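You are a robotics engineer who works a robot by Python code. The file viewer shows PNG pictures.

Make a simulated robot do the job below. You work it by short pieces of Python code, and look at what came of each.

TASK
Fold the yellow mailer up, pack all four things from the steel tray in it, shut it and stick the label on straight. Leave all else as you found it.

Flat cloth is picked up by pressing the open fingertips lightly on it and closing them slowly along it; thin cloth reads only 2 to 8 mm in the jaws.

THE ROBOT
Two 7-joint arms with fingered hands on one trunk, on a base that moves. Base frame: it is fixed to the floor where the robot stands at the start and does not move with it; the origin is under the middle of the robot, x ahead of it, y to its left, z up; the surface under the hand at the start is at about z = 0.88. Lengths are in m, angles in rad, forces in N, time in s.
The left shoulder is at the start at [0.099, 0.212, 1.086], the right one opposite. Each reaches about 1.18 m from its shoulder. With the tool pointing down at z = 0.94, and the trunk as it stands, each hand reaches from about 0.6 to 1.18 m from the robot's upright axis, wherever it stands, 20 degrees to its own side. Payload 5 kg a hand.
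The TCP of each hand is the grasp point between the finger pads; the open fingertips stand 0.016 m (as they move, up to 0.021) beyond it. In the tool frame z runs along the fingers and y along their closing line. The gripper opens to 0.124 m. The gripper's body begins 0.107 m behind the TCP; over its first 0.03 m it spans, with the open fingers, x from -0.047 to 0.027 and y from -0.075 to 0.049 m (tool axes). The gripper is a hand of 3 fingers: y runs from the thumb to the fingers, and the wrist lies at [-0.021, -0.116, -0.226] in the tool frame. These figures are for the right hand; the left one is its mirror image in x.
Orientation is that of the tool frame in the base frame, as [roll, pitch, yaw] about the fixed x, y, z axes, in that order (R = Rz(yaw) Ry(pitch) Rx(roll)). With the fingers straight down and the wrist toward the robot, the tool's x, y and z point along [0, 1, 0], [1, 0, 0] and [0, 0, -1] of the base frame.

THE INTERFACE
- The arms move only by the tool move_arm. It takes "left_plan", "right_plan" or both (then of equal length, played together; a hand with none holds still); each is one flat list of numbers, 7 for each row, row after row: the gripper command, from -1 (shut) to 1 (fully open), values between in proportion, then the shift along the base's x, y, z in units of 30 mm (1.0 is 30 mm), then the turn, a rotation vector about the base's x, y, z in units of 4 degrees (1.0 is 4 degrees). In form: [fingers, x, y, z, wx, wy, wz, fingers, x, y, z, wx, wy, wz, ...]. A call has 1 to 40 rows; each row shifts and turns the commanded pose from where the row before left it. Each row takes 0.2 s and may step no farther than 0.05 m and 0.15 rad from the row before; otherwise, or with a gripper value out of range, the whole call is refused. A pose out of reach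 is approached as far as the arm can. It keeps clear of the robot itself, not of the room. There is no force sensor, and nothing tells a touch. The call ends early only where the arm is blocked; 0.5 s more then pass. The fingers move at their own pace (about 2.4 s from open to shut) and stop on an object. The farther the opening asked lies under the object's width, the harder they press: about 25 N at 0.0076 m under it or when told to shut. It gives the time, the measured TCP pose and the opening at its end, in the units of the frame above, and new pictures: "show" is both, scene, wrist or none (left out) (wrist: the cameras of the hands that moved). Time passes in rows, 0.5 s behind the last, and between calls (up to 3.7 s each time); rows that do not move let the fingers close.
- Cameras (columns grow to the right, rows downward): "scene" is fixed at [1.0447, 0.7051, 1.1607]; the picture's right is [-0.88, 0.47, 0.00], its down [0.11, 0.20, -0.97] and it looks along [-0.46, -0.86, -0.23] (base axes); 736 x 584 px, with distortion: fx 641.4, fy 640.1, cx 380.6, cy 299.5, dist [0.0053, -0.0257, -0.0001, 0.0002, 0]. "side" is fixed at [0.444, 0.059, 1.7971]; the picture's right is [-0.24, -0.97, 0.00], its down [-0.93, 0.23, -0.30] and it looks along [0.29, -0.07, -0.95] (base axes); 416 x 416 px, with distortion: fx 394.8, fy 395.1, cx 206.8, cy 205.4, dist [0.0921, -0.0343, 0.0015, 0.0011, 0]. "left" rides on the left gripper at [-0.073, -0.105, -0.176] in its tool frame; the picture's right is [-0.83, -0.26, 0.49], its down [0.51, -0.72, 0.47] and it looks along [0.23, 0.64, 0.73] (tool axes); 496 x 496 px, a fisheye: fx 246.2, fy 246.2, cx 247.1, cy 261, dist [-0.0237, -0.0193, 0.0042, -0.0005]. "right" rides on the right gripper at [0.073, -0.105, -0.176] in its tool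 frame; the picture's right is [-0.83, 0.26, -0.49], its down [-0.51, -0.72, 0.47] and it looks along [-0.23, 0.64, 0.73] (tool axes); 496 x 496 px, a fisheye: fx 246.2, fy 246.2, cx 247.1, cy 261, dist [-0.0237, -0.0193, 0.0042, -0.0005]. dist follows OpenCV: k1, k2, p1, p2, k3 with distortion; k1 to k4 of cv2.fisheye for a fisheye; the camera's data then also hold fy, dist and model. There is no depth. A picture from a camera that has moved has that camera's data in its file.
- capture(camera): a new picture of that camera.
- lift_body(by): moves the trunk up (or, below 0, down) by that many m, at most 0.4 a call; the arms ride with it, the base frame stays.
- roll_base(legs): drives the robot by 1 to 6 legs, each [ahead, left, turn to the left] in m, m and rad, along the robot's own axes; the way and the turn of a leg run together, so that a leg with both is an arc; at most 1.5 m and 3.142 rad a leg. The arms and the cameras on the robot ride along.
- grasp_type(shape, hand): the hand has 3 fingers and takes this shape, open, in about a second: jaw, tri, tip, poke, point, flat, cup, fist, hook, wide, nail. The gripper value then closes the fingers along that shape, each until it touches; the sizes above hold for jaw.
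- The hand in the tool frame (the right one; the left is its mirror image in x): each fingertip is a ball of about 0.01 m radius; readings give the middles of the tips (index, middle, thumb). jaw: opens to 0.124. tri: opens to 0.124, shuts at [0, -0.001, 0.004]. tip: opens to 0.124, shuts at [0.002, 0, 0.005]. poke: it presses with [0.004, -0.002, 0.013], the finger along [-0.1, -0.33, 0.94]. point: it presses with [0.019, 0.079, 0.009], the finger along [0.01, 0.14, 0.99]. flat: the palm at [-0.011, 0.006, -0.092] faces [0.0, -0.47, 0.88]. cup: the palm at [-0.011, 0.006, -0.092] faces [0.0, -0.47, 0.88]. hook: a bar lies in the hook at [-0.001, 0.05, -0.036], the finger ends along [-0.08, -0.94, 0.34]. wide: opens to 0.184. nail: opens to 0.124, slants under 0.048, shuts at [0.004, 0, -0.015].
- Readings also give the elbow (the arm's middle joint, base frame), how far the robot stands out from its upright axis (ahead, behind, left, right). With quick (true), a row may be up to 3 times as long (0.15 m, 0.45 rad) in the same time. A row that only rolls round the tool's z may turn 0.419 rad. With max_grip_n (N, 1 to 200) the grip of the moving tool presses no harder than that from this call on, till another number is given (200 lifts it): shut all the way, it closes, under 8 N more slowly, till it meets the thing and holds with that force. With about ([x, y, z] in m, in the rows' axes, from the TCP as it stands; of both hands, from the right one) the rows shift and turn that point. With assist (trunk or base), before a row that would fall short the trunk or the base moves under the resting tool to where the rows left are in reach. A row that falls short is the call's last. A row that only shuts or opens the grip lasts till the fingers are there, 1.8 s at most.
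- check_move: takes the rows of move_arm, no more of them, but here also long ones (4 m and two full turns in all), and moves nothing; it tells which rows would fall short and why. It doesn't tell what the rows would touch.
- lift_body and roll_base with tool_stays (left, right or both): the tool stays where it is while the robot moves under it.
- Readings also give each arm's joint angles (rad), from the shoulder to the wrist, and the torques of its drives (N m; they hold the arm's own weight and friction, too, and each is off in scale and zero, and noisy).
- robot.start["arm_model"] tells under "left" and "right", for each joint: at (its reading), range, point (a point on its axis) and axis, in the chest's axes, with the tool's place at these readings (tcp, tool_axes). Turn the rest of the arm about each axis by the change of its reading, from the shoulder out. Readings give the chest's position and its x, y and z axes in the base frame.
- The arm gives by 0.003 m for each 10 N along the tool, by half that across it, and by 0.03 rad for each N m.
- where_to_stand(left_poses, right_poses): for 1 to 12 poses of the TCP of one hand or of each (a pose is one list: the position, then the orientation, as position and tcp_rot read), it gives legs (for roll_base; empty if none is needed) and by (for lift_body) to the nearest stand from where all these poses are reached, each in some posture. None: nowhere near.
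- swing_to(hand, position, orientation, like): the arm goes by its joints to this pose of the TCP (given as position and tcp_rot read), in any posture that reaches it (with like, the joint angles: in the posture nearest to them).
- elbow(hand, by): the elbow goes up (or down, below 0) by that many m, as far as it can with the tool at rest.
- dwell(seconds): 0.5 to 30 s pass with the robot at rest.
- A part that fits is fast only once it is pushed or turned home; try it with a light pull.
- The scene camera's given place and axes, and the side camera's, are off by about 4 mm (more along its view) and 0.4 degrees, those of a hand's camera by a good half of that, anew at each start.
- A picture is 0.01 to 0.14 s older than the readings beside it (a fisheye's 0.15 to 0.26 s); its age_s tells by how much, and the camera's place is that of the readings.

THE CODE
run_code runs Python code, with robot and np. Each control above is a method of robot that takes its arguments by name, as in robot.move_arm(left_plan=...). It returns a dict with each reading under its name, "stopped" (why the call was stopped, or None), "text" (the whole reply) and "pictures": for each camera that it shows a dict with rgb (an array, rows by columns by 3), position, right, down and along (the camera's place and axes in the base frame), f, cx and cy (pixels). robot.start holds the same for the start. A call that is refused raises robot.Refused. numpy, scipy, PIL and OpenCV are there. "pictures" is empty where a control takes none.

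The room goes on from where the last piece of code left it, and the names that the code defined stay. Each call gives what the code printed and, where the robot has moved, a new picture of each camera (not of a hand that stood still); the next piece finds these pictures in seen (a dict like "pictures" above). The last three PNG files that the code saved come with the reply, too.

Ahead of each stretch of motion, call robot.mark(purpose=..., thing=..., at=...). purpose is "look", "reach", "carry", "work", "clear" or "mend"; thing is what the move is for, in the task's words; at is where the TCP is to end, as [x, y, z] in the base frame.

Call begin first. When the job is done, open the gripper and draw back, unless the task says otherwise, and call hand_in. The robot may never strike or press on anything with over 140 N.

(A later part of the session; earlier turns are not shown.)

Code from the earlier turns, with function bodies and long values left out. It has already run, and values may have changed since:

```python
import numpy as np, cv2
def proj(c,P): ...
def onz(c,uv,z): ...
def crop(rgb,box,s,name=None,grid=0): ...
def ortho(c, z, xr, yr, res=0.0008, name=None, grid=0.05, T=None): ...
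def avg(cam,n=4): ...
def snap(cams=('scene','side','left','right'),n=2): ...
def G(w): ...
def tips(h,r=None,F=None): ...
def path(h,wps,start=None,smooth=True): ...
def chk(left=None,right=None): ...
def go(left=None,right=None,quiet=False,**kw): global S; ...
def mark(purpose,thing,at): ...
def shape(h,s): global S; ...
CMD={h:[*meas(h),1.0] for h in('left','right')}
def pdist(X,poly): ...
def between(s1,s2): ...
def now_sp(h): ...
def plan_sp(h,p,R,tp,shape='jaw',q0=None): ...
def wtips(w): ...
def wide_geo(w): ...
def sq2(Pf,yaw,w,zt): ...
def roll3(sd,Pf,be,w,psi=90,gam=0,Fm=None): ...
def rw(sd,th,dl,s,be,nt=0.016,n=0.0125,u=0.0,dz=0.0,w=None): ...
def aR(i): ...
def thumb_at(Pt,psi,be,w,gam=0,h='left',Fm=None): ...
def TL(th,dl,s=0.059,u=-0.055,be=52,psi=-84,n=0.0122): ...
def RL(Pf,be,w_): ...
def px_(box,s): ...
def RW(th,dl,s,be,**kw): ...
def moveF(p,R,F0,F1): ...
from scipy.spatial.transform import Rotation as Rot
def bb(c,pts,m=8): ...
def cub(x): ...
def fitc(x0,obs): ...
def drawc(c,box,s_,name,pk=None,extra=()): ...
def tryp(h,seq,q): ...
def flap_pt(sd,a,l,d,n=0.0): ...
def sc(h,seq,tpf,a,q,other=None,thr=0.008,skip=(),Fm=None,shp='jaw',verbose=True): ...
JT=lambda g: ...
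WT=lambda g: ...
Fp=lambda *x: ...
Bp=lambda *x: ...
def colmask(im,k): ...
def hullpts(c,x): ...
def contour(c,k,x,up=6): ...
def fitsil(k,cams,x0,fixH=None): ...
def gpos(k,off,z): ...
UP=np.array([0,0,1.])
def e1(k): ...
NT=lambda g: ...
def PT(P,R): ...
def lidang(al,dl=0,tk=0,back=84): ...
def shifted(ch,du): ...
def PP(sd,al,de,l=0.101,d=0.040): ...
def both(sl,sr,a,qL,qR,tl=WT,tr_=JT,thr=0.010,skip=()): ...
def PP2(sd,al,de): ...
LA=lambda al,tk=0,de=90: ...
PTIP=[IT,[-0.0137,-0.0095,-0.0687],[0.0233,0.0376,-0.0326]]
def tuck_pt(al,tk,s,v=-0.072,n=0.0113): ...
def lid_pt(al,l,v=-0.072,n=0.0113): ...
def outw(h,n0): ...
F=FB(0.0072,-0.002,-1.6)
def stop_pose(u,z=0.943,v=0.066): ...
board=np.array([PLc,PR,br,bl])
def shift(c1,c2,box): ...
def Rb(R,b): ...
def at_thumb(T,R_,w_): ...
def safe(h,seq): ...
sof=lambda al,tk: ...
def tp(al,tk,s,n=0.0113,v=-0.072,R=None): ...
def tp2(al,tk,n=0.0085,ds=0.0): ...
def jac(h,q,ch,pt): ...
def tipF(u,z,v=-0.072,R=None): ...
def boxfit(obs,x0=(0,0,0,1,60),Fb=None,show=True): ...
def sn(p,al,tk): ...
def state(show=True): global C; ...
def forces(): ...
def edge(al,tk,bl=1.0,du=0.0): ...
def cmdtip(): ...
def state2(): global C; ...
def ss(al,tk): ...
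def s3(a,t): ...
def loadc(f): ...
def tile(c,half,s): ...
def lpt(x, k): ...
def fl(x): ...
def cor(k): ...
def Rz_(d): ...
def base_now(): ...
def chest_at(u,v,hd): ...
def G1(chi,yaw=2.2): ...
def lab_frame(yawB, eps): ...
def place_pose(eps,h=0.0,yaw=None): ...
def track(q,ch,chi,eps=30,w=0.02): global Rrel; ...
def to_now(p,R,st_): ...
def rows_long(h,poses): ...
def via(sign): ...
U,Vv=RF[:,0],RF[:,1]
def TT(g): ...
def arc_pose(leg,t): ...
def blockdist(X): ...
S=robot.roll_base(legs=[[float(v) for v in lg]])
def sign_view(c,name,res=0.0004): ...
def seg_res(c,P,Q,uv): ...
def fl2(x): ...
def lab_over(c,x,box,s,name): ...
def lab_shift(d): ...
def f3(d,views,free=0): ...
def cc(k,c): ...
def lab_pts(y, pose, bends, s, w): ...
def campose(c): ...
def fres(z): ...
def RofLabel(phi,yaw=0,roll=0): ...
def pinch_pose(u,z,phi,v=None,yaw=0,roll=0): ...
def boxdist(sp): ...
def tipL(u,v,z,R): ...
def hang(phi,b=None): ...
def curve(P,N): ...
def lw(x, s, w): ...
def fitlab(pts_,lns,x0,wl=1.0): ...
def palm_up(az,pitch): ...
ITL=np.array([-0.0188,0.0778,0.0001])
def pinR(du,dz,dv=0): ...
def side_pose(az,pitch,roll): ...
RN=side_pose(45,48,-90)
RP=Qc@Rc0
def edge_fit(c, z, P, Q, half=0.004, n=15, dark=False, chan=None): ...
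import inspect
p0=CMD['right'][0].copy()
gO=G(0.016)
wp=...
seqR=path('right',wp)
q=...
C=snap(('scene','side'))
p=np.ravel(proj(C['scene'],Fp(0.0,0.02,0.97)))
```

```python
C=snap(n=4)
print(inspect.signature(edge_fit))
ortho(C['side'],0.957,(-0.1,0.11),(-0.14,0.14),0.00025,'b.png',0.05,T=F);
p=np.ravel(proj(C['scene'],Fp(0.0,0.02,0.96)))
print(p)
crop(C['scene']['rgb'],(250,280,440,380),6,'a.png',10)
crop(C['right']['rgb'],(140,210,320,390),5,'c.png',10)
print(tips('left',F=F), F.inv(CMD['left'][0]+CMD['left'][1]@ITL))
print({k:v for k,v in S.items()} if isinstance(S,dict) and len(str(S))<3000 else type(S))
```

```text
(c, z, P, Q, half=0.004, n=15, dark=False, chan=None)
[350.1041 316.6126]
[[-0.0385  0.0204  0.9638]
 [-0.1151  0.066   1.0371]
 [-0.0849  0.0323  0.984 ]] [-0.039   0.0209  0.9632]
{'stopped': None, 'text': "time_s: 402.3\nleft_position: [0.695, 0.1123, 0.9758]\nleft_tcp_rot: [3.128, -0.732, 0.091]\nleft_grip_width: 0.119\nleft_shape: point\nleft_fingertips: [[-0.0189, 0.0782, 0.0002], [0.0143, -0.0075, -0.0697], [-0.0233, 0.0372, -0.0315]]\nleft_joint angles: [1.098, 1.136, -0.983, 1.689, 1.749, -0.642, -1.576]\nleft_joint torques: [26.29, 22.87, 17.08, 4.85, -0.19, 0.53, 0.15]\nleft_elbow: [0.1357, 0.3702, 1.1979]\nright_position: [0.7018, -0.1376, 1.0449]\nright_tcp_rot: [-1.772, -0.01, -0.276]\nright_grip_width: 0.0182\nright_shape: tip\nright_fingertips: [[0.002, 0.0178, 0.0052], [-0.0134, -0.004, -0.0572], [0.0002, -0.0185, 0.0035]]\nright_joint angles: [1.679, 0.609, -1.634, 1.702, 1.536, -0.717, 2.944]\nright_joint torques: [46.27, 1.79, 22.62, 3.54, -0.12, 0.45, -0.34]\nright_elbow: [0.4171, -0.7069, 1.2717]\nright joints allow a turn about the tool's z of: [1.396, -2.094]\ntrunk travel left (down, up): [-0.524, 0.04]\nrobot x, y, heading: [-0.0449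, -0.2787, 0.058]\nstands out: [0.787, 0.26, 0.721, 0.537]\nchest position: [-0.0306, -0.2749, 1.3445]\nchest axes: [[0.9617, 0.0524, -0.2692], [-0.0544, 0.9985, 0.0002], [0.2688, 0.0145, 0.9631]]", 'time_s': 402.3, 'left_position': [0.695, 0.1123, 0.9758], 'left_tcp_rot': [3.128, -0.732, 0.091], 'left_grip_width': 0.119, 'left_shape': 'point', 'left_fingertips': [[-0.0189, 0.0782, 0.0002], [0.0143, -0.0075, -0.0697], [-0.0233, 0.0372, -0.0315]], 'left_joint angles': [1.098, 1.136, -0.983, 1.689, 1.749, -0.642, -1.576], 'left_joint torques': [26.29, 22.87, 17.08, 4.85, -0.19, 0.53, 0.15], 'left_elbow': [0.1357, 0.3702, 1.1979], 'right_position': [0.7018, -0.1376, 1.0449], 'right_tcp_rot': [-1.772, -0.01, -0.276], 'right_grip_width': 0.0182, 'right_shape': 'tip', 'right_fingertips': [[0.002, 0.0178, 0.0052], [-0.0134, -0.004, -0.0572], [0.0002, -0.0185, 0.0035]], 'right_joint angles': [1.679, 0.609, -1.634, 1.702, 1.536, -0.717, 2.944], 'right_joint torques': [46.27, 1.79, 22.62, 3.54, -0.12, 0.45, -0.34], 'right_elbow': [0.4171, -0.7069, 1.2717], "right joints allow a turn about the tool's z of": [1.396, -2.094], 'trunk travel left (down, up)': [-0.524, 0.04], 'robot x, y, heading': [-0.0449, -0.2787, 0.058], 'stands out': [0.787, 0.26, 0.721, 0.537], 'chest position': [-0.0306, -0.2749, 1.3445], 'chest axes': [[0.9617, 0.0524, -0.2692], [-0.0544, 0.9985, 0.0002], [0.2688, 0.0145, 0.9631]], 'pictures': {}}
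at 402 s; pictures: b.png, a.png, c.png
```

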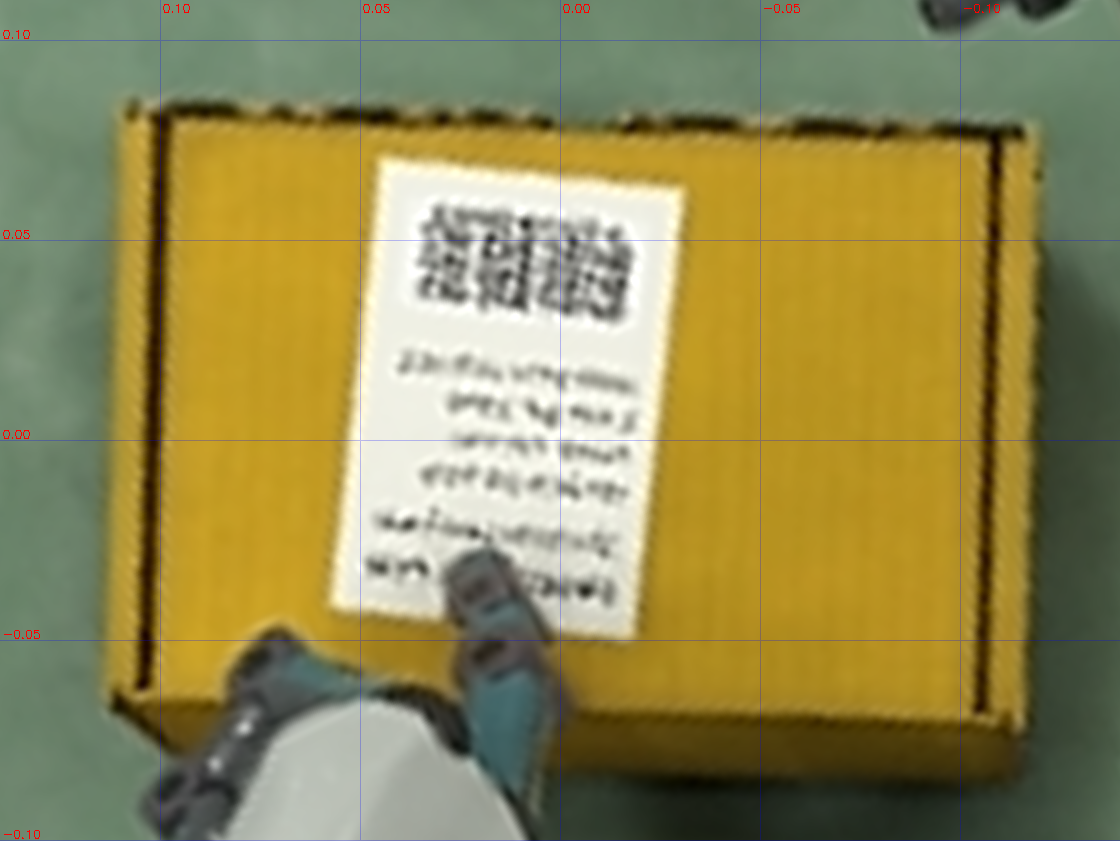

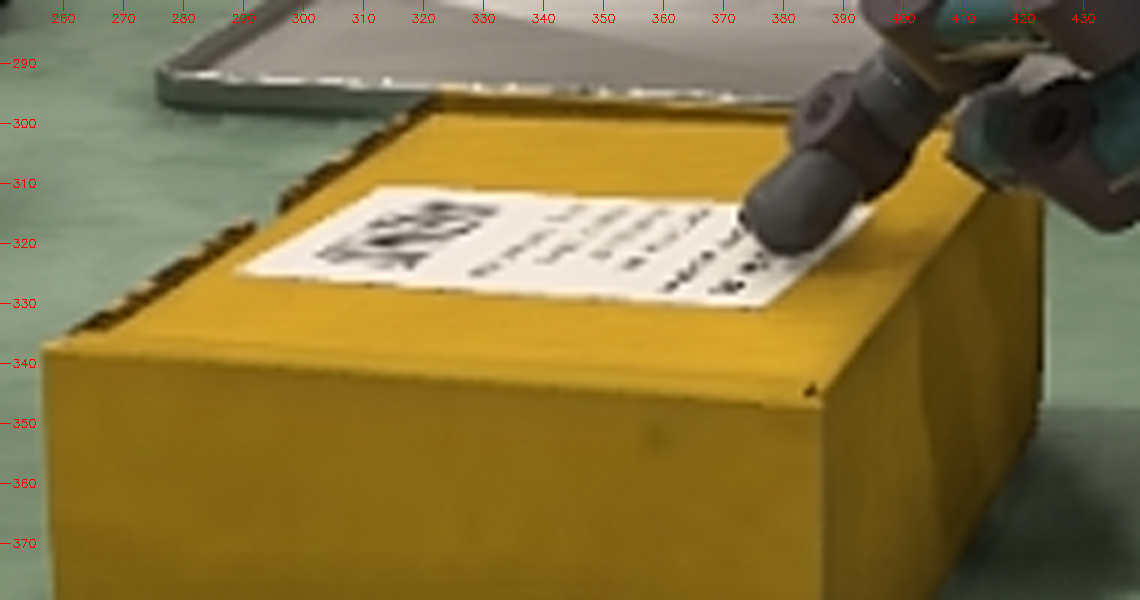

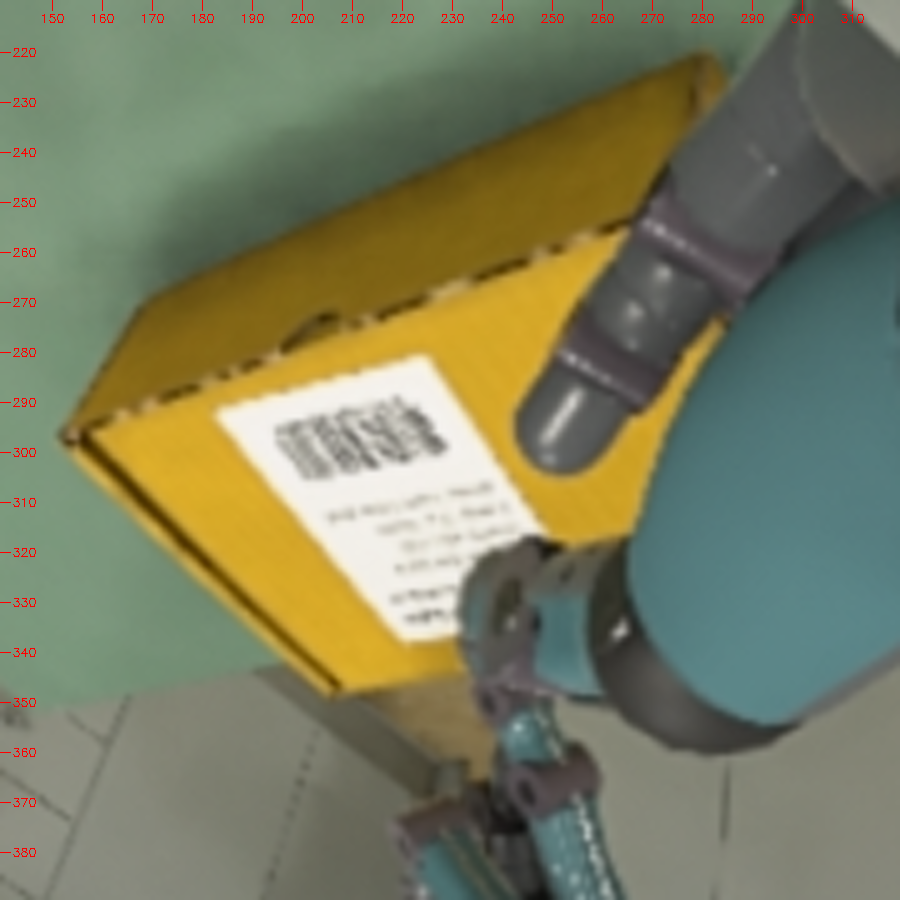

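```python
c=C['side']
def ef(P,Q,**kw):
    r=edge_fit(c,0.956,P,Q,**kw); return r
for nm,P,Q,kw in [('lab left',(-0.036,0.057),(0.065,0.0455),dict(chan=2)),('lab right',(-0.043,-0.0193),(0.057,-0.0305),dict(chan=2)),('lab front',(0.070,0.040),(0.0635,-0.026),dict(chan=2)),
                  ('slot L',(-0.055,0.1035),(0.072,0.100),dict(dark=True)),('slot R',(-0.06,-0.105),(0.068,-0.1088),dict(dark=True)),('front',(0.083,0.095),(0.0775,-0.10),dict(dark=True))]:
    try: print(nm,ef(P,Q,**kw))
    except Exception as e: print(nm,'err',e)
# triangulate corners
def ray_(c,px_):
    a=np.ravel(onz(c,px_,0.90)); b=np.ravel(onz(c,px_,1.0)); d=(a-b)/np.linalg.norm(a-b); return b,d
def tri_(rs):
    A=np.zeros((3,3)); bb=np.zeros(3)
    for o,d in rs:
        M=np.eye(3)-np.outer(d,d); A+=M; bb+=M@o
    X=np.linalg.solve(A,bb); return X,[round(1000*np.linalg.norm((np.eye(3)-np.outer(d,d))@(X-o)),1) for o,d in rs]
for nm,uv,ps in [('FL',(0.0705,0.045),(250+236/6-.5,280+272/6-.5)),('FR',(0.063,-0.031),(250+378/6-.5,280+186/6-.5)),('RL',(-0.042,0.0575),(250+766/6-.5,280+308/6-.5)),('RR',(-0.0495,-0.0187),(250+878/6-.5,280+207/6-.5)),('boxFL',(0.085,0.1095),(250+42/6-.5,280+347/6-.5)),('boxRL',(-0.065,0.1135),(250+824/6-.5,280+406/6-.5))]:
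    pside=np.ravel(proj(c,Fp(uv[0],uv[1],0.957)))
    X,e=tri_([ray_(c,pside),ray_(C['scene'],np.array(ps))]); print(nm,F.inv(X).round(4),e)
print(ITL)
```

```text
lab left (np.float64(0.01), array([0.0145, 0.0515]))
lab right (np.float64(-0.22), array([ 0.007 , -0.0245]))
lab front (np.float64(-0.47), array([0.0671, 0.007 ]))
slot L (np.float64(-0.19), array([0.0085, 0.102 ]))
slot R (np.float64(0.22), array([ 0.004 , -0.1071]))
front (np.float64(0.15), array([ 0.0796, -0.0025]))
FL [0.0714 0.0457 0.9525] [np.float64(0.7), np.float64(0.7)]
FR [ 0.0652 -0.0304  0.9518] [np.float64(0.2), np.float64(0.2)]
RL [-0.0421  0.0578  0.955 ] [np.float64(0.6), np.float64(0.6)]
RR [-0.0497 -0.0187  0.9564] [np.float64(0.3), np.float64(0.3)]
boxFL [0.0858 0.1101 0.9542] [np.float64(0.3), np.float64(0.3)]
boxRL [-0.0652  0.1142  0.954 ] [np.float64(0.8), np.float64(0.8)]
[-0.0188  0.0778  0.0001]
at 402 s; pictures: none, as the robot has not moved
```

```python
def lab_meas(c=None,show=True):
    if c is None: c=cc('side',avg('side',4))
    import cv2
    # box slots and label edges, iterated twice
    res={}
    for nm,(P,Q,kw) in LE.items():
        P=np.array(P,float);Q=np.array(Q,float)
        for it in range(3):
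            a,m=edge_fit(c,0.956,P,Q,**kw)
            d=(Q-P)/2; t=np.radians(a); d=np.array([d[0]*np.cos(t)-d[1]*np.sin(t),d[0]*np.sin(t)+d[1]*np.cos(t)])
            P,Q=m-d,m+d
        ang=np.degrees(np.arctan2(d[1],d[0])); ang=(ang+45)%90-45
        res[nm]=(round(float(ang),2),m.round(4))
    if show:
        for k,v in res.items(): print(k,v)
    return res
LE={'lab left':((-0.036,0.057),(0.065,0.0455),dict(chan=2)),'lab right':((-0.043,-0.0193),(0.057,-0.0305),dict(chan=2)),'lab front':((0.070,0.040),(0.0635,-0.026),dict(chan=2)),
    'slot L':((-0.055,0.1035),(0.072,0.100),dict(dark=True)),'slot R':((-0.06,-0.105),(0.068,-0.1088),dict(dark=True)),'front':((0.083,0.095),(0.0775,-0.10),dict(dark=True))}
m0=lab_meas(C['side'])
pt=tipL(-0.038,0.0192,0.9627,RN)
mark('mend','label',pt)
r=go(left=[(pt,RN,1),(pt,RN,1)])
C=snap(('scene','side'),4)
m1=lab_meas(C['side'])
ortho(C['side'],0.957,(-0.1,0.11),(-0.14,0.14),0.00025,'b.png',0.05,T=F);
```

```text
lab left (-6.49, array([0.0145, 0.0515]))
lab right (-6.61, array([ 0.007 , -0.0245]))
lab front (-6.09, array([0.0671, 0.007 ]))
slot L (-1.77, array([0.0085, 0.102 ]))
slot R (-1.48, array([ 0.004 , -0.1071]))
front (-1.48, array([ 0.0796, -0.0025]))
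t 403.1
left tcp [-0.0747  0.0844  0.9764] err mm [-1.1  0.   1. ] rot [-0.5 -0.5 -0.3] w 0.119 point
   tips [[-0.0321, 0.0202, 0.9653], [-0.1066, 0.0658, 1.0377], [-0.0773, 0.0311, 0.9847]] tool [[-0.0176, 0.0758, 0.0004], [0.0143, -0.0075, -0.0697], [-0.0233, 0.0372, -0.0315]]
   q [1.096, 1.138, -0.983, 1.691, 1.749, -0.642, -1.576] tq [25.32, 22.59, 17.25, 4.47, -0.28, 0.7, 0.14]
lab left (-6.48, array([0.0145, 0.0515]))
lab right (-6.61, array([ 0.007 , -0.0245]))
lab front (-6.09, array([0.0671, 0.007 ]))
slot L (-1.78, array([0.0085, 0.102 ]))
slot R (-1.48, array([ 0.004 , -0.1071]))
front (-1.47, array([ 0.0796, -0.0025]))
at 403 s; pictures: scene, side, b.png
```

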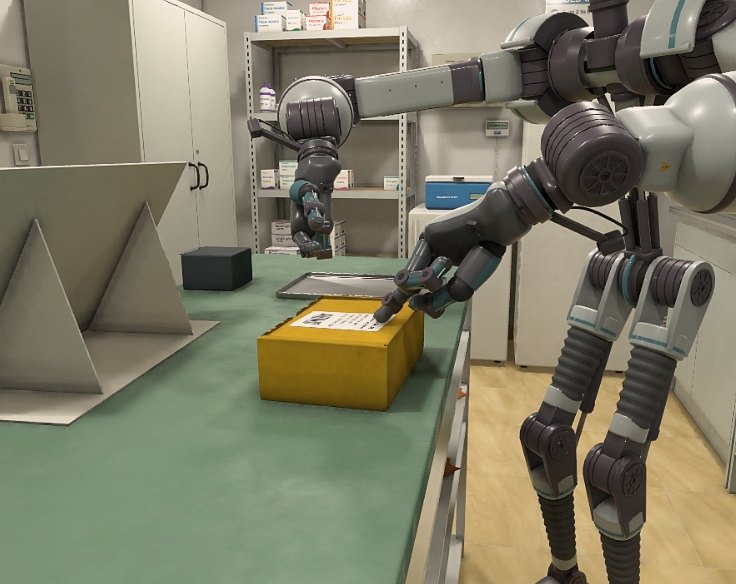

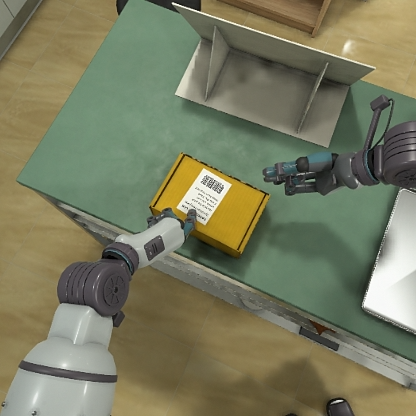

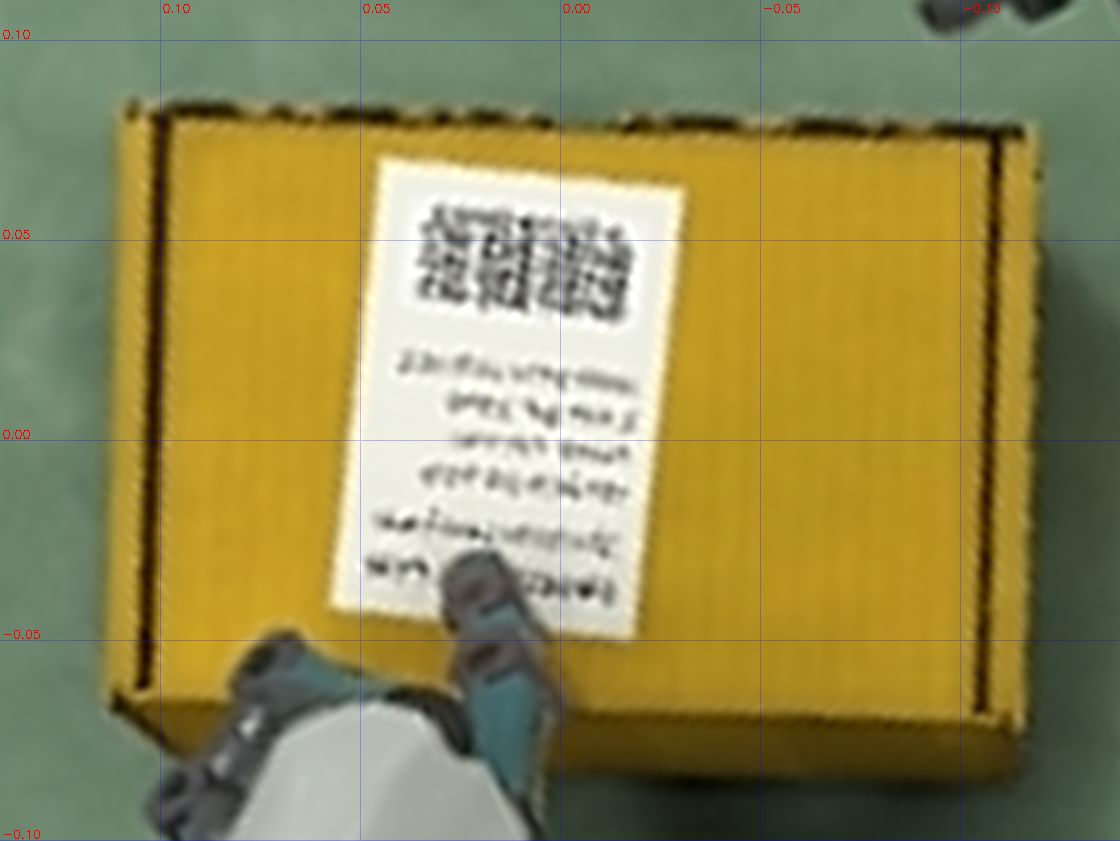

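```python
ITR=np.array([0.0188,0.0778,0.0001])
def tipR(u,v,z,R): return Fp(u,v,z)-R@ITR
print(F.inv(CMD['right'][0]+RP@ITR), PTIP)
wp=[(tipR(0.075,-0.07,0.978,RP),RP,1,2),(tipR(0.056,-0.046,0.970,RP),RP,1,2),(tipR(0.055,-0.042,0.9598,RP),RP,1,3),(tipR(0.0555,-0.026,0.9598,RP),RP,1,5)]
seqR=path('right',wp)
chk(right=seqR)
q=np.array(S['right_joint angles'])
for s in seqR[::2]:
    try: tp=PTIP('right') if callable(PTIP) else PTIP
    except Exception as e: tp=PTIP
    tp=np.array([[0.0188,0.0778,0.0001],[-0.0143,-0.0075,-0.0697],[0.0233,0.0372,-0.0315]])
    out=plan_sp('right',s[0],s[1],tp,'point',q); sp=out[0]
    print(F.inv(s[0]+s[1]@ITR).round(3),boxdist(sp),round((pdist(sp[0][:,:3],board)-sp[0][:,3]).min(),3),between(sp,now_sp('left')))
```

```text
[ 0.1075 -0.1089  0.9708] [array([ 0.0185,  0.0775, -0.0005]), [-0.0137, -0.0095, -0.0687], [0.0233, 0.0376, -0.0326]]
check: every row is in reach
right fingertips at the last pose, as now bent (base frame): [[0.718, -0.041, 1.017], [0.688, -0.091, 1.051], [0.717, -0.035, 1.053]]
[ 0.094 -0.093  0.974] ('idx3', np.float64(13.5)) 0.114 ('idx3', 'idx2', 151)
[ 0.063 -0.055  0.975] ('idx2', np.float64(7.4)) 0.141 ('idx3', 'idx2', 104)
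[ 0.055 -0.044  0.966] ('idx2', np.float64(-1.8)) 0.145 ('idx3', 'idx2', 93)
[ 0.055 -0.042  0.96 ] ('idx2', np.float64(-7.7)) 0.144 ('idx3', 'idx2', 93)
[ 0.055 -0.035  0.96 ] ('idx2', np.float64(-7.7)) 0.143 ('idx3', 'idx3', 90)
[ 0.055 -0.027  0.96 ] ('idx2', np.float64(-7.7)) 0.142 ('idx3', 'idx3', 87)
at 403 s; pictures: scene, side
```

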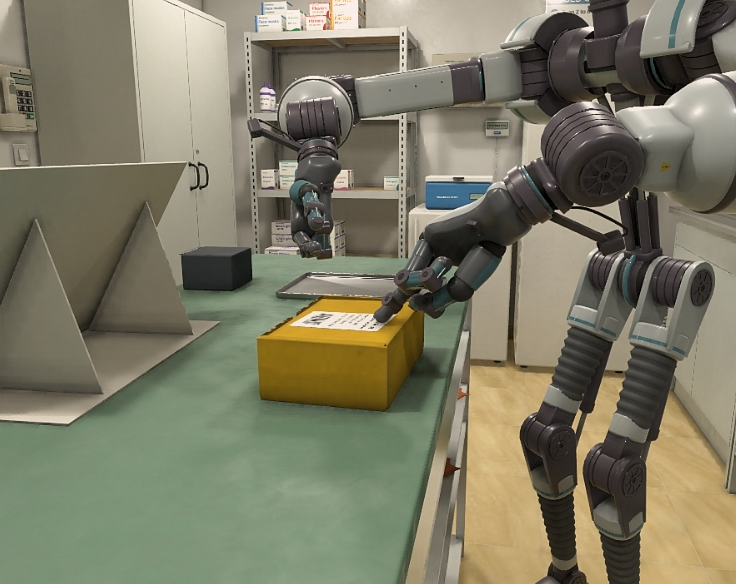

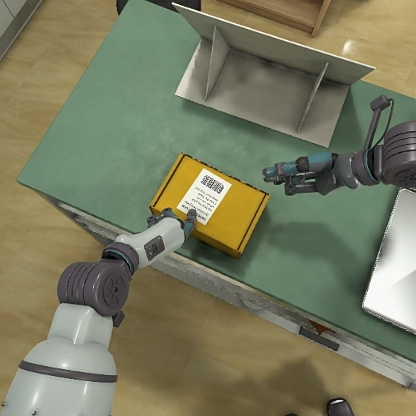

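```python
tpR=np.array([[0.0188,0.0778,0.0001],[-0.0143,-0.0075,-0.0697],[0.0233,0.0372,-0.0315]])
for dp in (12,18):
    RQ=Rot.from_rotvec(-RP[:,0]*np.radians(dp)).as_matrix()@RP
    print(dp,RQ[:,2].round(3))
    Rh=Rot.from_rotvec(-RP[:,0]*np.radians(dp*0.6)).as_matrix()@RP
    wp=[(tipR(0.078,-0.072,0.978,Rh),Rh,1,2),(tipR(0.056,-0.046,0.970,RQ),RQ,1,2),(tipR(0.055,-0.042,0.9598,RQ),RQ,1,3),(tipR(0.0555,-0.026,0.9598,RQ),RQ,1,5)]
    seqR=path('right',wp)
    chk(right=seqR)
    q=np.array(S['right_joint angles'])
    for s in seqR[::2]:
        out=plan_sp('right',s[0],s[1],tpR,'point',q); sp=out[0]
        X,nm=sp; low={}
        for x,n_ in zip(X,nm): low[str(n_)]=min(low.get(str(n_),9),round(x[2]-x[3],4))
        print(F.inv(s[0]+s[1]@ITR).round(3),[low[k] for k in ('idx1','idx2','idx3')],round((pdist(sp[0][:,:3],board)-sp[0][:,3]).min(),3),np.round(out[1],2))
```

```text
12 [ 0.251  0.881 -0.401]
check: every row is in reach
right fingertips at the last pose, as now bent (base frame): [[0.721, -0.03, 1.012], [0.693, -0.072, 1.057], [0.722, -0.017, 1.047]]
[ 0.096 -0.095  0.974] [np.float64(0.9763), np.float64(0.9643), np.float64(0.9641)] 0.119 [ 1.26  0.46 -1.02  1.67  1.22 -1.21  2.89]
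[ 0.064 -0.055  0.975] [np.float64(0.9832), np.float64(0.9679), np.float64(0.9652)] 0.161 [ 1.17  0.19 -0.8   1.57  0.97 -1.52  2.85]
[ 0.055 -0.044  0.966] [np.float64(0.9752), np.float64(0.9591), np.float64(0.9555)] 0.168 [ 1.17  0.15 -0.81  1.52  0.94 -1.54  2.85]
[ 0.055 -0.042  0.96 ] [np.float64(0.9695), np.float64(0.9534), np.float64(0.9498)] 0.166 [ 1.17  0.15 -0.82  1.51  0.94 -1.52  2.85]
[ 0.055 -0.035  0.96 ] [np.float64(0.9695), np.float64(0.9534), np.float64(0.9498)] 0.166 [ 1.19  0.15 -0.84  1.49  0.95 -1.51  2.85]
[ 0.055 -0.027  0.96 ] [np.float64(0.9695), np.float64(0.9534), np.float64(0.9498)] 0.165 [ 1.21  0.14 -0.86  1.47  0.96 -1.49  2.85]
18 [ 0.239  0.836 -0.494]
check: every row is in reach
right fingertips at the last pose, as now bent (base frame): [[0.722, -0.025, 1.009], [0.696, -0.062, 1.059], [0.725, -0.008, 1.042]]
[ 0.096 -0.095  0.974] [np.float64(0.9775), np.float64(0.9647), np.float64(0.9638)] 0.123 [ 1.22  0.42 -0.95  1.66  1.17 -1.29  2.88]
[ 0.064 -0.055  0.975] [np.float64(0.9874), np.float64(0.97), np.float64(0.9653)] 0.171 [ 2.21  0.16 -2.32  1.52  2.21 -0.51  2.85]
[ 0.055 -0.044  0.965] [np.float64(0.9799), np.float64(0.9612), np.float64(0.9554)] 0.179 [ 2.2   0.1  -2.32  1.46  2.22 -0.57  2.86]
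[ 0.055 -0.042  0.96 ] [np.float64(0.9743), np.float64(0.9556), np.float64(0.9498)] 0.178 [ 2.19  0.1  -2.32  1.45  2.21 -0.56  2.86]
[ 0.055 -0.035  0.96 ] [np.float64(0.9743), np.float64(0.9556), np.float64(0.9498)] 0.177 [ 1.22  0.09 -0.84  1.43  0.91 -1.61  2.85]
[ 0.055 -0.027  0.96 ] [np.float64(0.9743), np.float64(0.9556), np.float64(0.9498)] 0.176 [ 1.24  0.09 -0.87  1.41  0.92 -1.59  2.85]
at 403 s; pictures: scene, side
```

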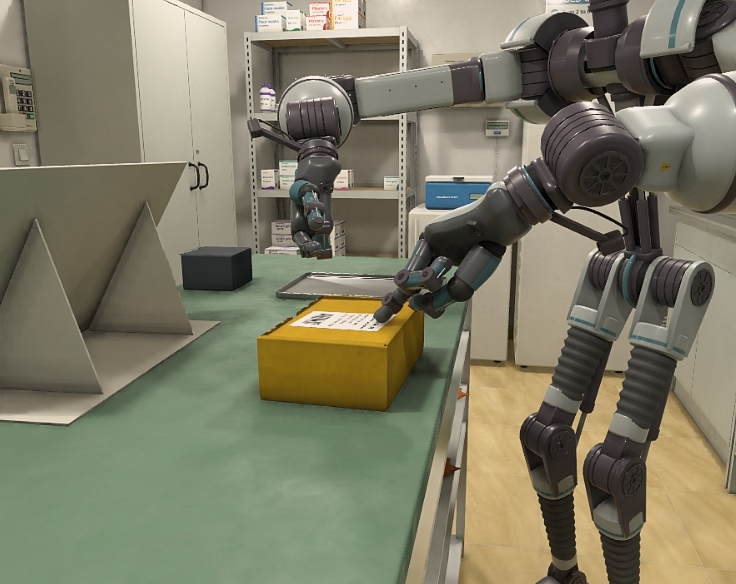

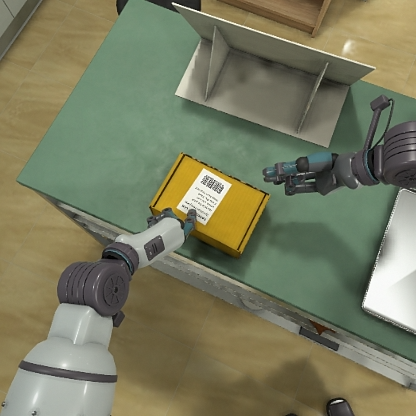

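```python
mark('mend','label',tipR(0.055,-0.040,0.9598,RQ))
shape('right','point')
wp=[(tipR(0.078,-0.072,0.978,Rh),Rh,1,2),(tipR(0.056,-0.046,0.970,RQ),RQ,1,2),(tipR(0.055,-0.040,0.9602,RQ),RQ,1,3)]
seqR=path('right',wp)
seqL=path('left',[(tipL(-0.0375,0.0205,0.9612,RN),RN,1,len(seqR))])
r=go(left=seqL,right=seqR,max_grip_n=15)
C=snap(('scene','side'),3)
print(tips('right',F=F)[0]); print(tips('left',F=F)[0])
m1=lab_meas(C['side'])
crop(C['scene']['rgb'],(250,250,440,380),6,'a.png',10)
ortho(C['side'],0.957,(-0.1,0.11),(-0.14,0.14),0.00025,'b.png',0.05,T=F);
```

```text
t 406.9
left tcp [-0.0742  0.085   0.9765] err mm [-1.2 -0.6  2.6] rot [-0.5 -0.5 -0.4] w 0.0001 point
   tips [[-0.031, 0.0178, 0.9644], [-0.1062, 0.0664, 1.0378], [-0.077, 0.0317, 0.9848]] tool [[-0.0193, 0.0785, 0.0002], [0.0143, -0.0075, -0.0697], [-0.0233, 0.0372, -0.0315]]
   q [1.096, 1.133, -0.981, 1.686, 1.754, -0.646, -1.585] tq [26.14, 21.78, 16.25, 5.04, -0.01, 0.79, 0.16]
right tcp [ 0.0274 -0.0156  1.0289] err mm [-1.3 -0.1  1.1] rot [-0.2 -0.3 -0. ] w 0.119 point
   tips [[0.0588, -0.044, 0.963], [0.0355, -0.0715, 1.0709], [0.0667, -0.05, 1.0135]] tool [[0.0175, 0.0764, -0.0003], [-0.0138, -0.0092, -0.0684], [0.0228, 0.0369, -0.0329]]
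   q [1.454, 0.237, -1.215, 1.445, 1.204, -1.363, 3.0] tq [46.45, -2.23, 17.41, 7.09, -0.18, 0.09, -0.11]
[ 0.0527 -0.0406  0.963 ]
[-0.0387  0.0187  0.9644]
code261:10: RuntimeWarning: invalid value encountered in scalar divide
  off.append((w_*os_).sum()/w_.sum())
Traceback (most recent call last):
  File "code272", line 9, in <module>
    m1=lab_meas(C['side'])
  File "code269", line 9, in lab_meas
    a,m=edge_fit(c,0.956,P,Q,**kw)
        ~~~~~~~~^^^^^^^^^^^^^^^^^^
  File "code261", line 11, in edge_fit
    k_=np.polyfit(ts*np.linalg.norm(Q-P),off,1); mid=(P+Q)/2+nn*np.polyval(k_,np.linalg.norm(Q-P)/2)
numpy.linalg.LinAlgError: SVD did not converge in Linear Least Squares
at 407 s; pictures: scene, right, left, side
```

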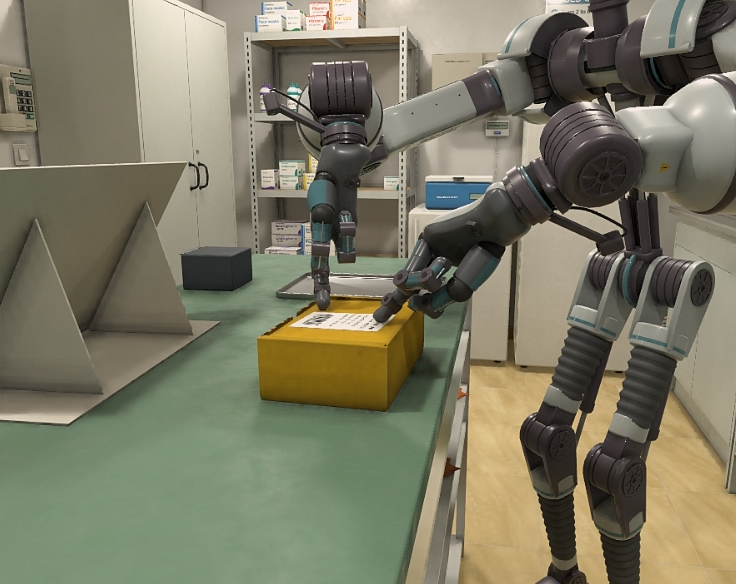

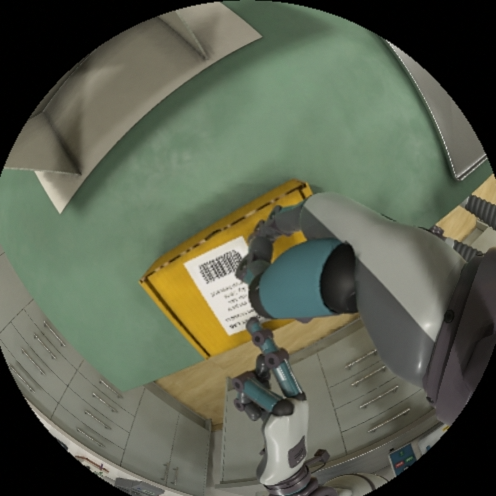

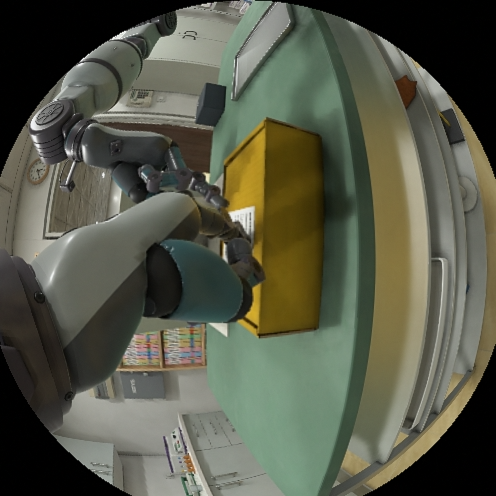

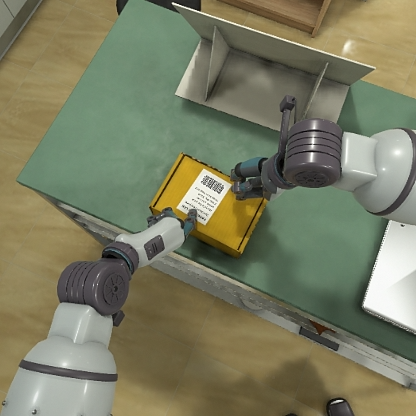

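```python
LE_all=dict(LE)
LE={'lab left':LE_all['lab left'],'slot L':LE_all['slot L'],'rear':((-0.0645,0.05),(-0.0685,-0.095),dict(chan=0))}
LE.pop('rear')
m1=lab_meas(C['side'])
crop(C['scene']['rgb'],(250,250,440,380),6,'a.png',10)
ortho(C['side'],0.957,(-0.1,0.11),(-0.14,0.14),0.00025,'b.png',0.05,T=F);
```

```text
lab left (-6.5, array([0.0145, 0.0512]))
slot L (-1.75, array([0.0085, 0.1018]))
at 407 s; pictures: a.png, b.png
```

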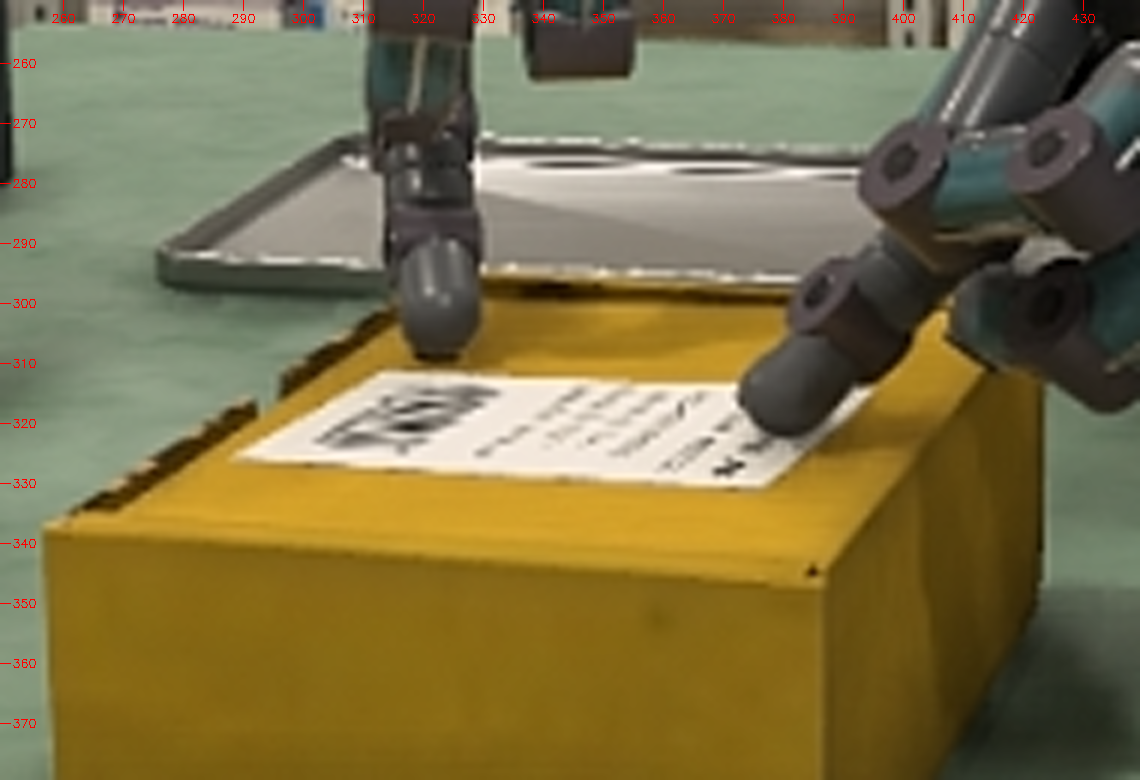

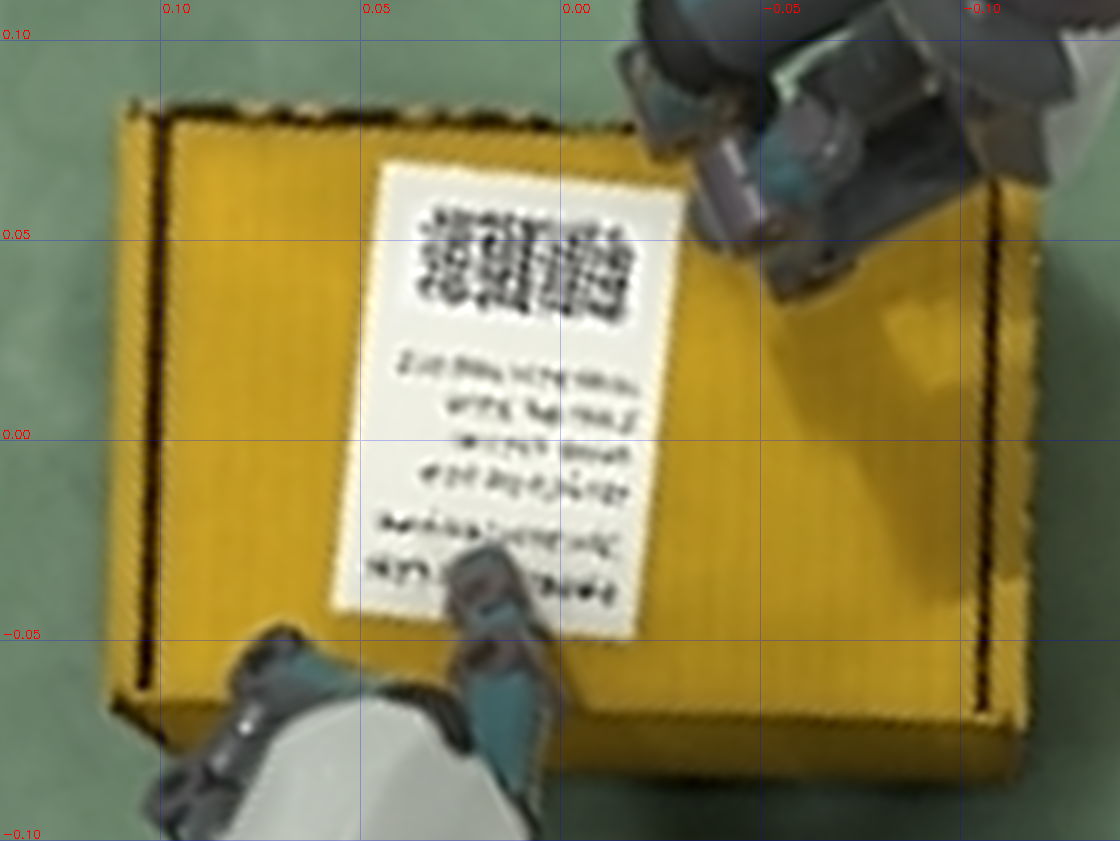

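```python
seqR=path('right',[(tipR(0.056,-0.037,0.9578,RQ),RQ,1,2),(tipR(0.0565,-0.024,0.9578,RQ),RQ,1,4)])
mark('mend','label',seqR[-1][0])
r=go(right=seqR)
C=snap(('scene','side'),3)
print(tips('right',F=F)[0]); print(tips('left',F=F)[0])
m1=lab_meas(C['side'])
crop(C['scene']['rgb'],(250,250,440,380),6,'a.png',10)
ortho(C['side'],0.957,(-0.1,0.11),(-0.14,0.14),0.00025,'b.png',0.05,T=F);
```

```text
t 408.6
right tcp [ 0.0293 -0.0028  1.0306] err mm [-1.4 -3.3  5.2] rot [-1.1 -0.6 -0.6] w 0.119 point
   tips [[0.0612, -0.0332, 0.9634], [0.0367, -0.0581, 1.0735], [0.0683, -0.0379, 1.0159]] tool [[0.0178, 0.0784, 0.0001], [-0.0138, -0.0092, -0.0684], [0.0228, 0.0369, -0.0329]]
   q [1.468, 0.201, -1.216, 1.386, 1.208, -1.375, 2.988] tq [42.77, -0.29, 14.32, 4.23, -0.9, 0.05, -0.15]
[ 0.0549 -0.0297  0.9634]
[-0.0371  0.0191  0.9658]
lab left (-6.51, array([0.0145, 0.0513]))
slot L (-1.77, array([0.0085, 0.1019]))
at 409 s; pictures: scene, right, left, side, a.png, b.png
```

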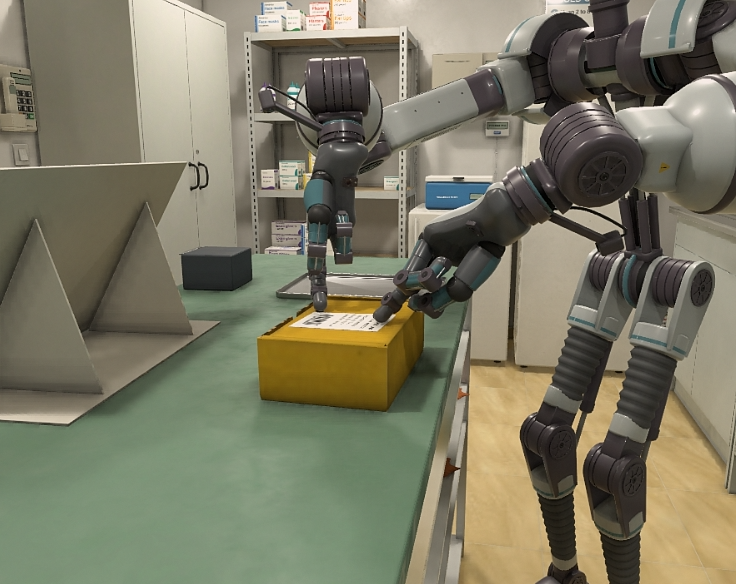

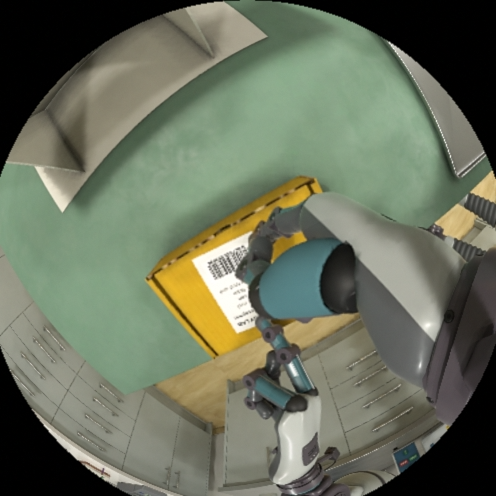

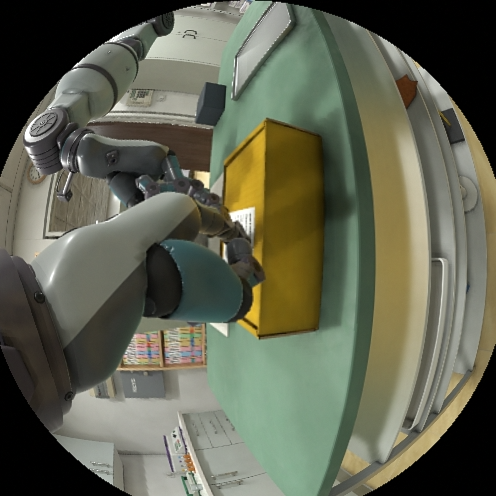

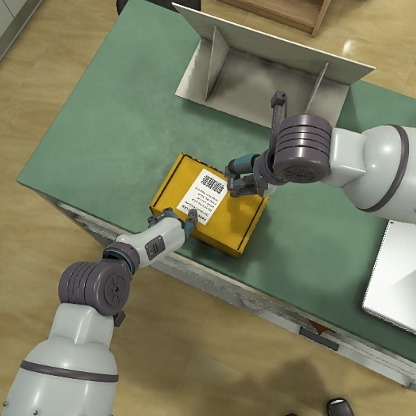

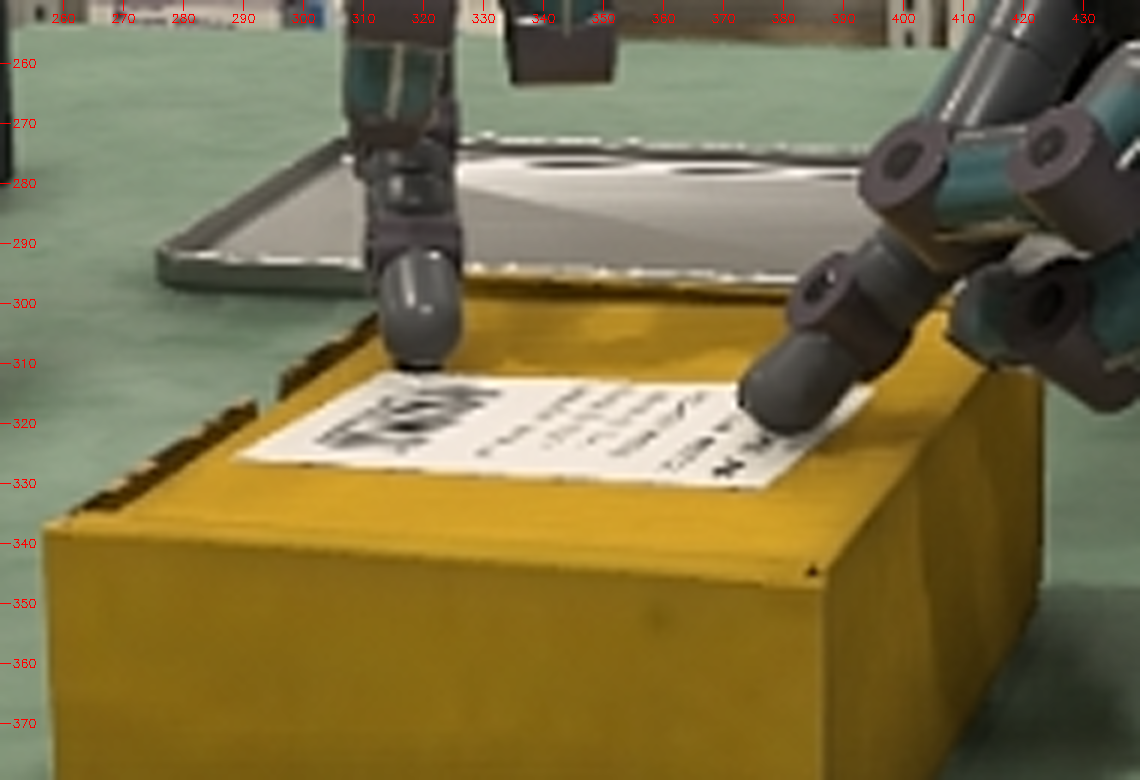

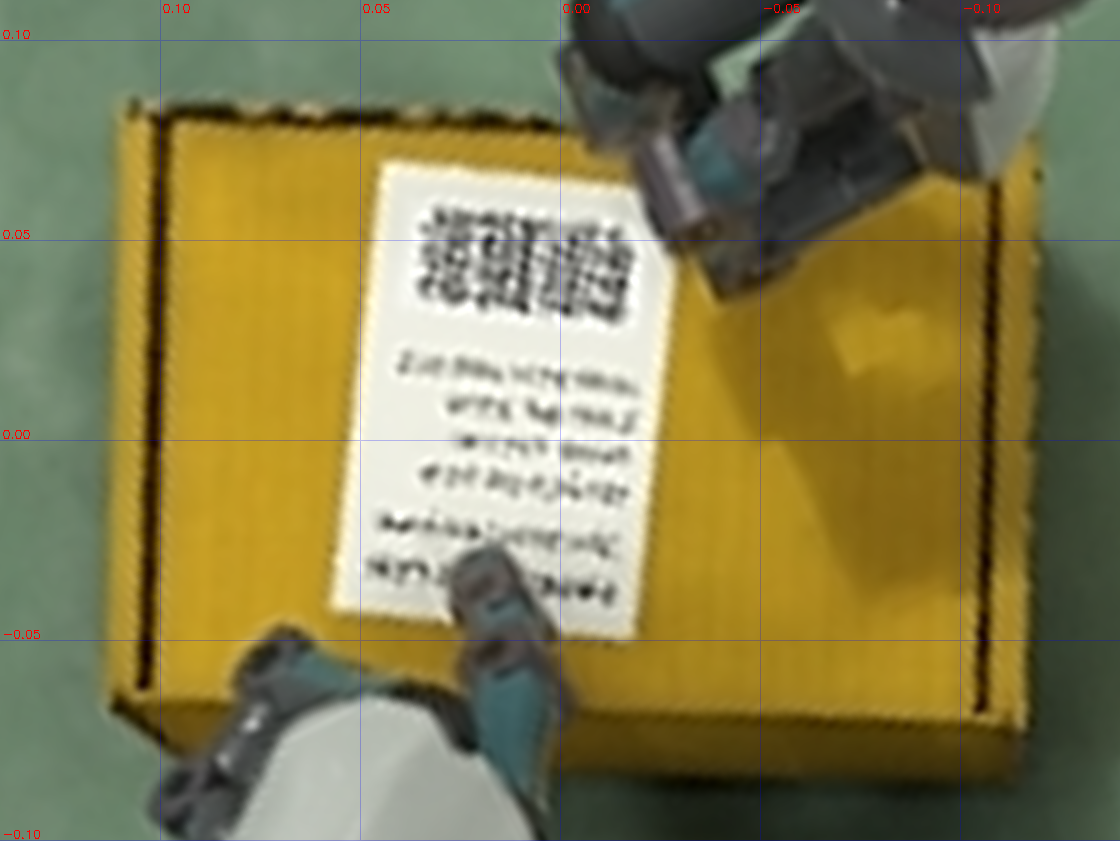

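```python
seqR=path('right',[(tipR(0.057,-0.011,0.9580,RQ),RQ,1,4)])
mark('mend','label',seqR[-1][0])
r=go(right=seqR)
C=snap(('scene','side'),3)
print(tips('right',F=F)[0]); print(tips('left',F=F)[0])
m1=lab_meas(C['side'])
crop(C['scene']['rgb'],(250,250,440,380),6,'a.png',10)
ortho(C['side'],0.957,(-0.1,0.11),(-0.14,0.14),0.00025,'b.png',0.05,T=F);
```

```text
t 409.9
right tcp [0.0303 0.0114 1.0311] err mm [-1.2 -2.   5.5] rot [-0.9 -0.7 -0.1] w 0.0 point
   tips [[0.0644, -0.0179, 0.9635], [0.0381, -0.044, 1.0738], [0.0696, -0.0232, 1.0164]] tool [[0.0196, 0.0788, 0.0001], [-0.0138, -0.0092, -0.0684], [0.0228, 0.0369, -0.0329]]
   q [1.475, 0.173, -1.215, 1.34, 1.204, -1.368, 2.967] tq [43.09, -0.44, 13.19, 6.32, -0.45, -0.07, -0.22]
[ 0.0576 -0.0143  0.9635]
[-0.038   0.0204  0.9652]
lab left (-6.32, array([0.0146, 0.0518]))
slot L (-1.63, array([0.0085, 0.1025]))
at 410 s; pictures: scene, right, side, a.png, b.png
```

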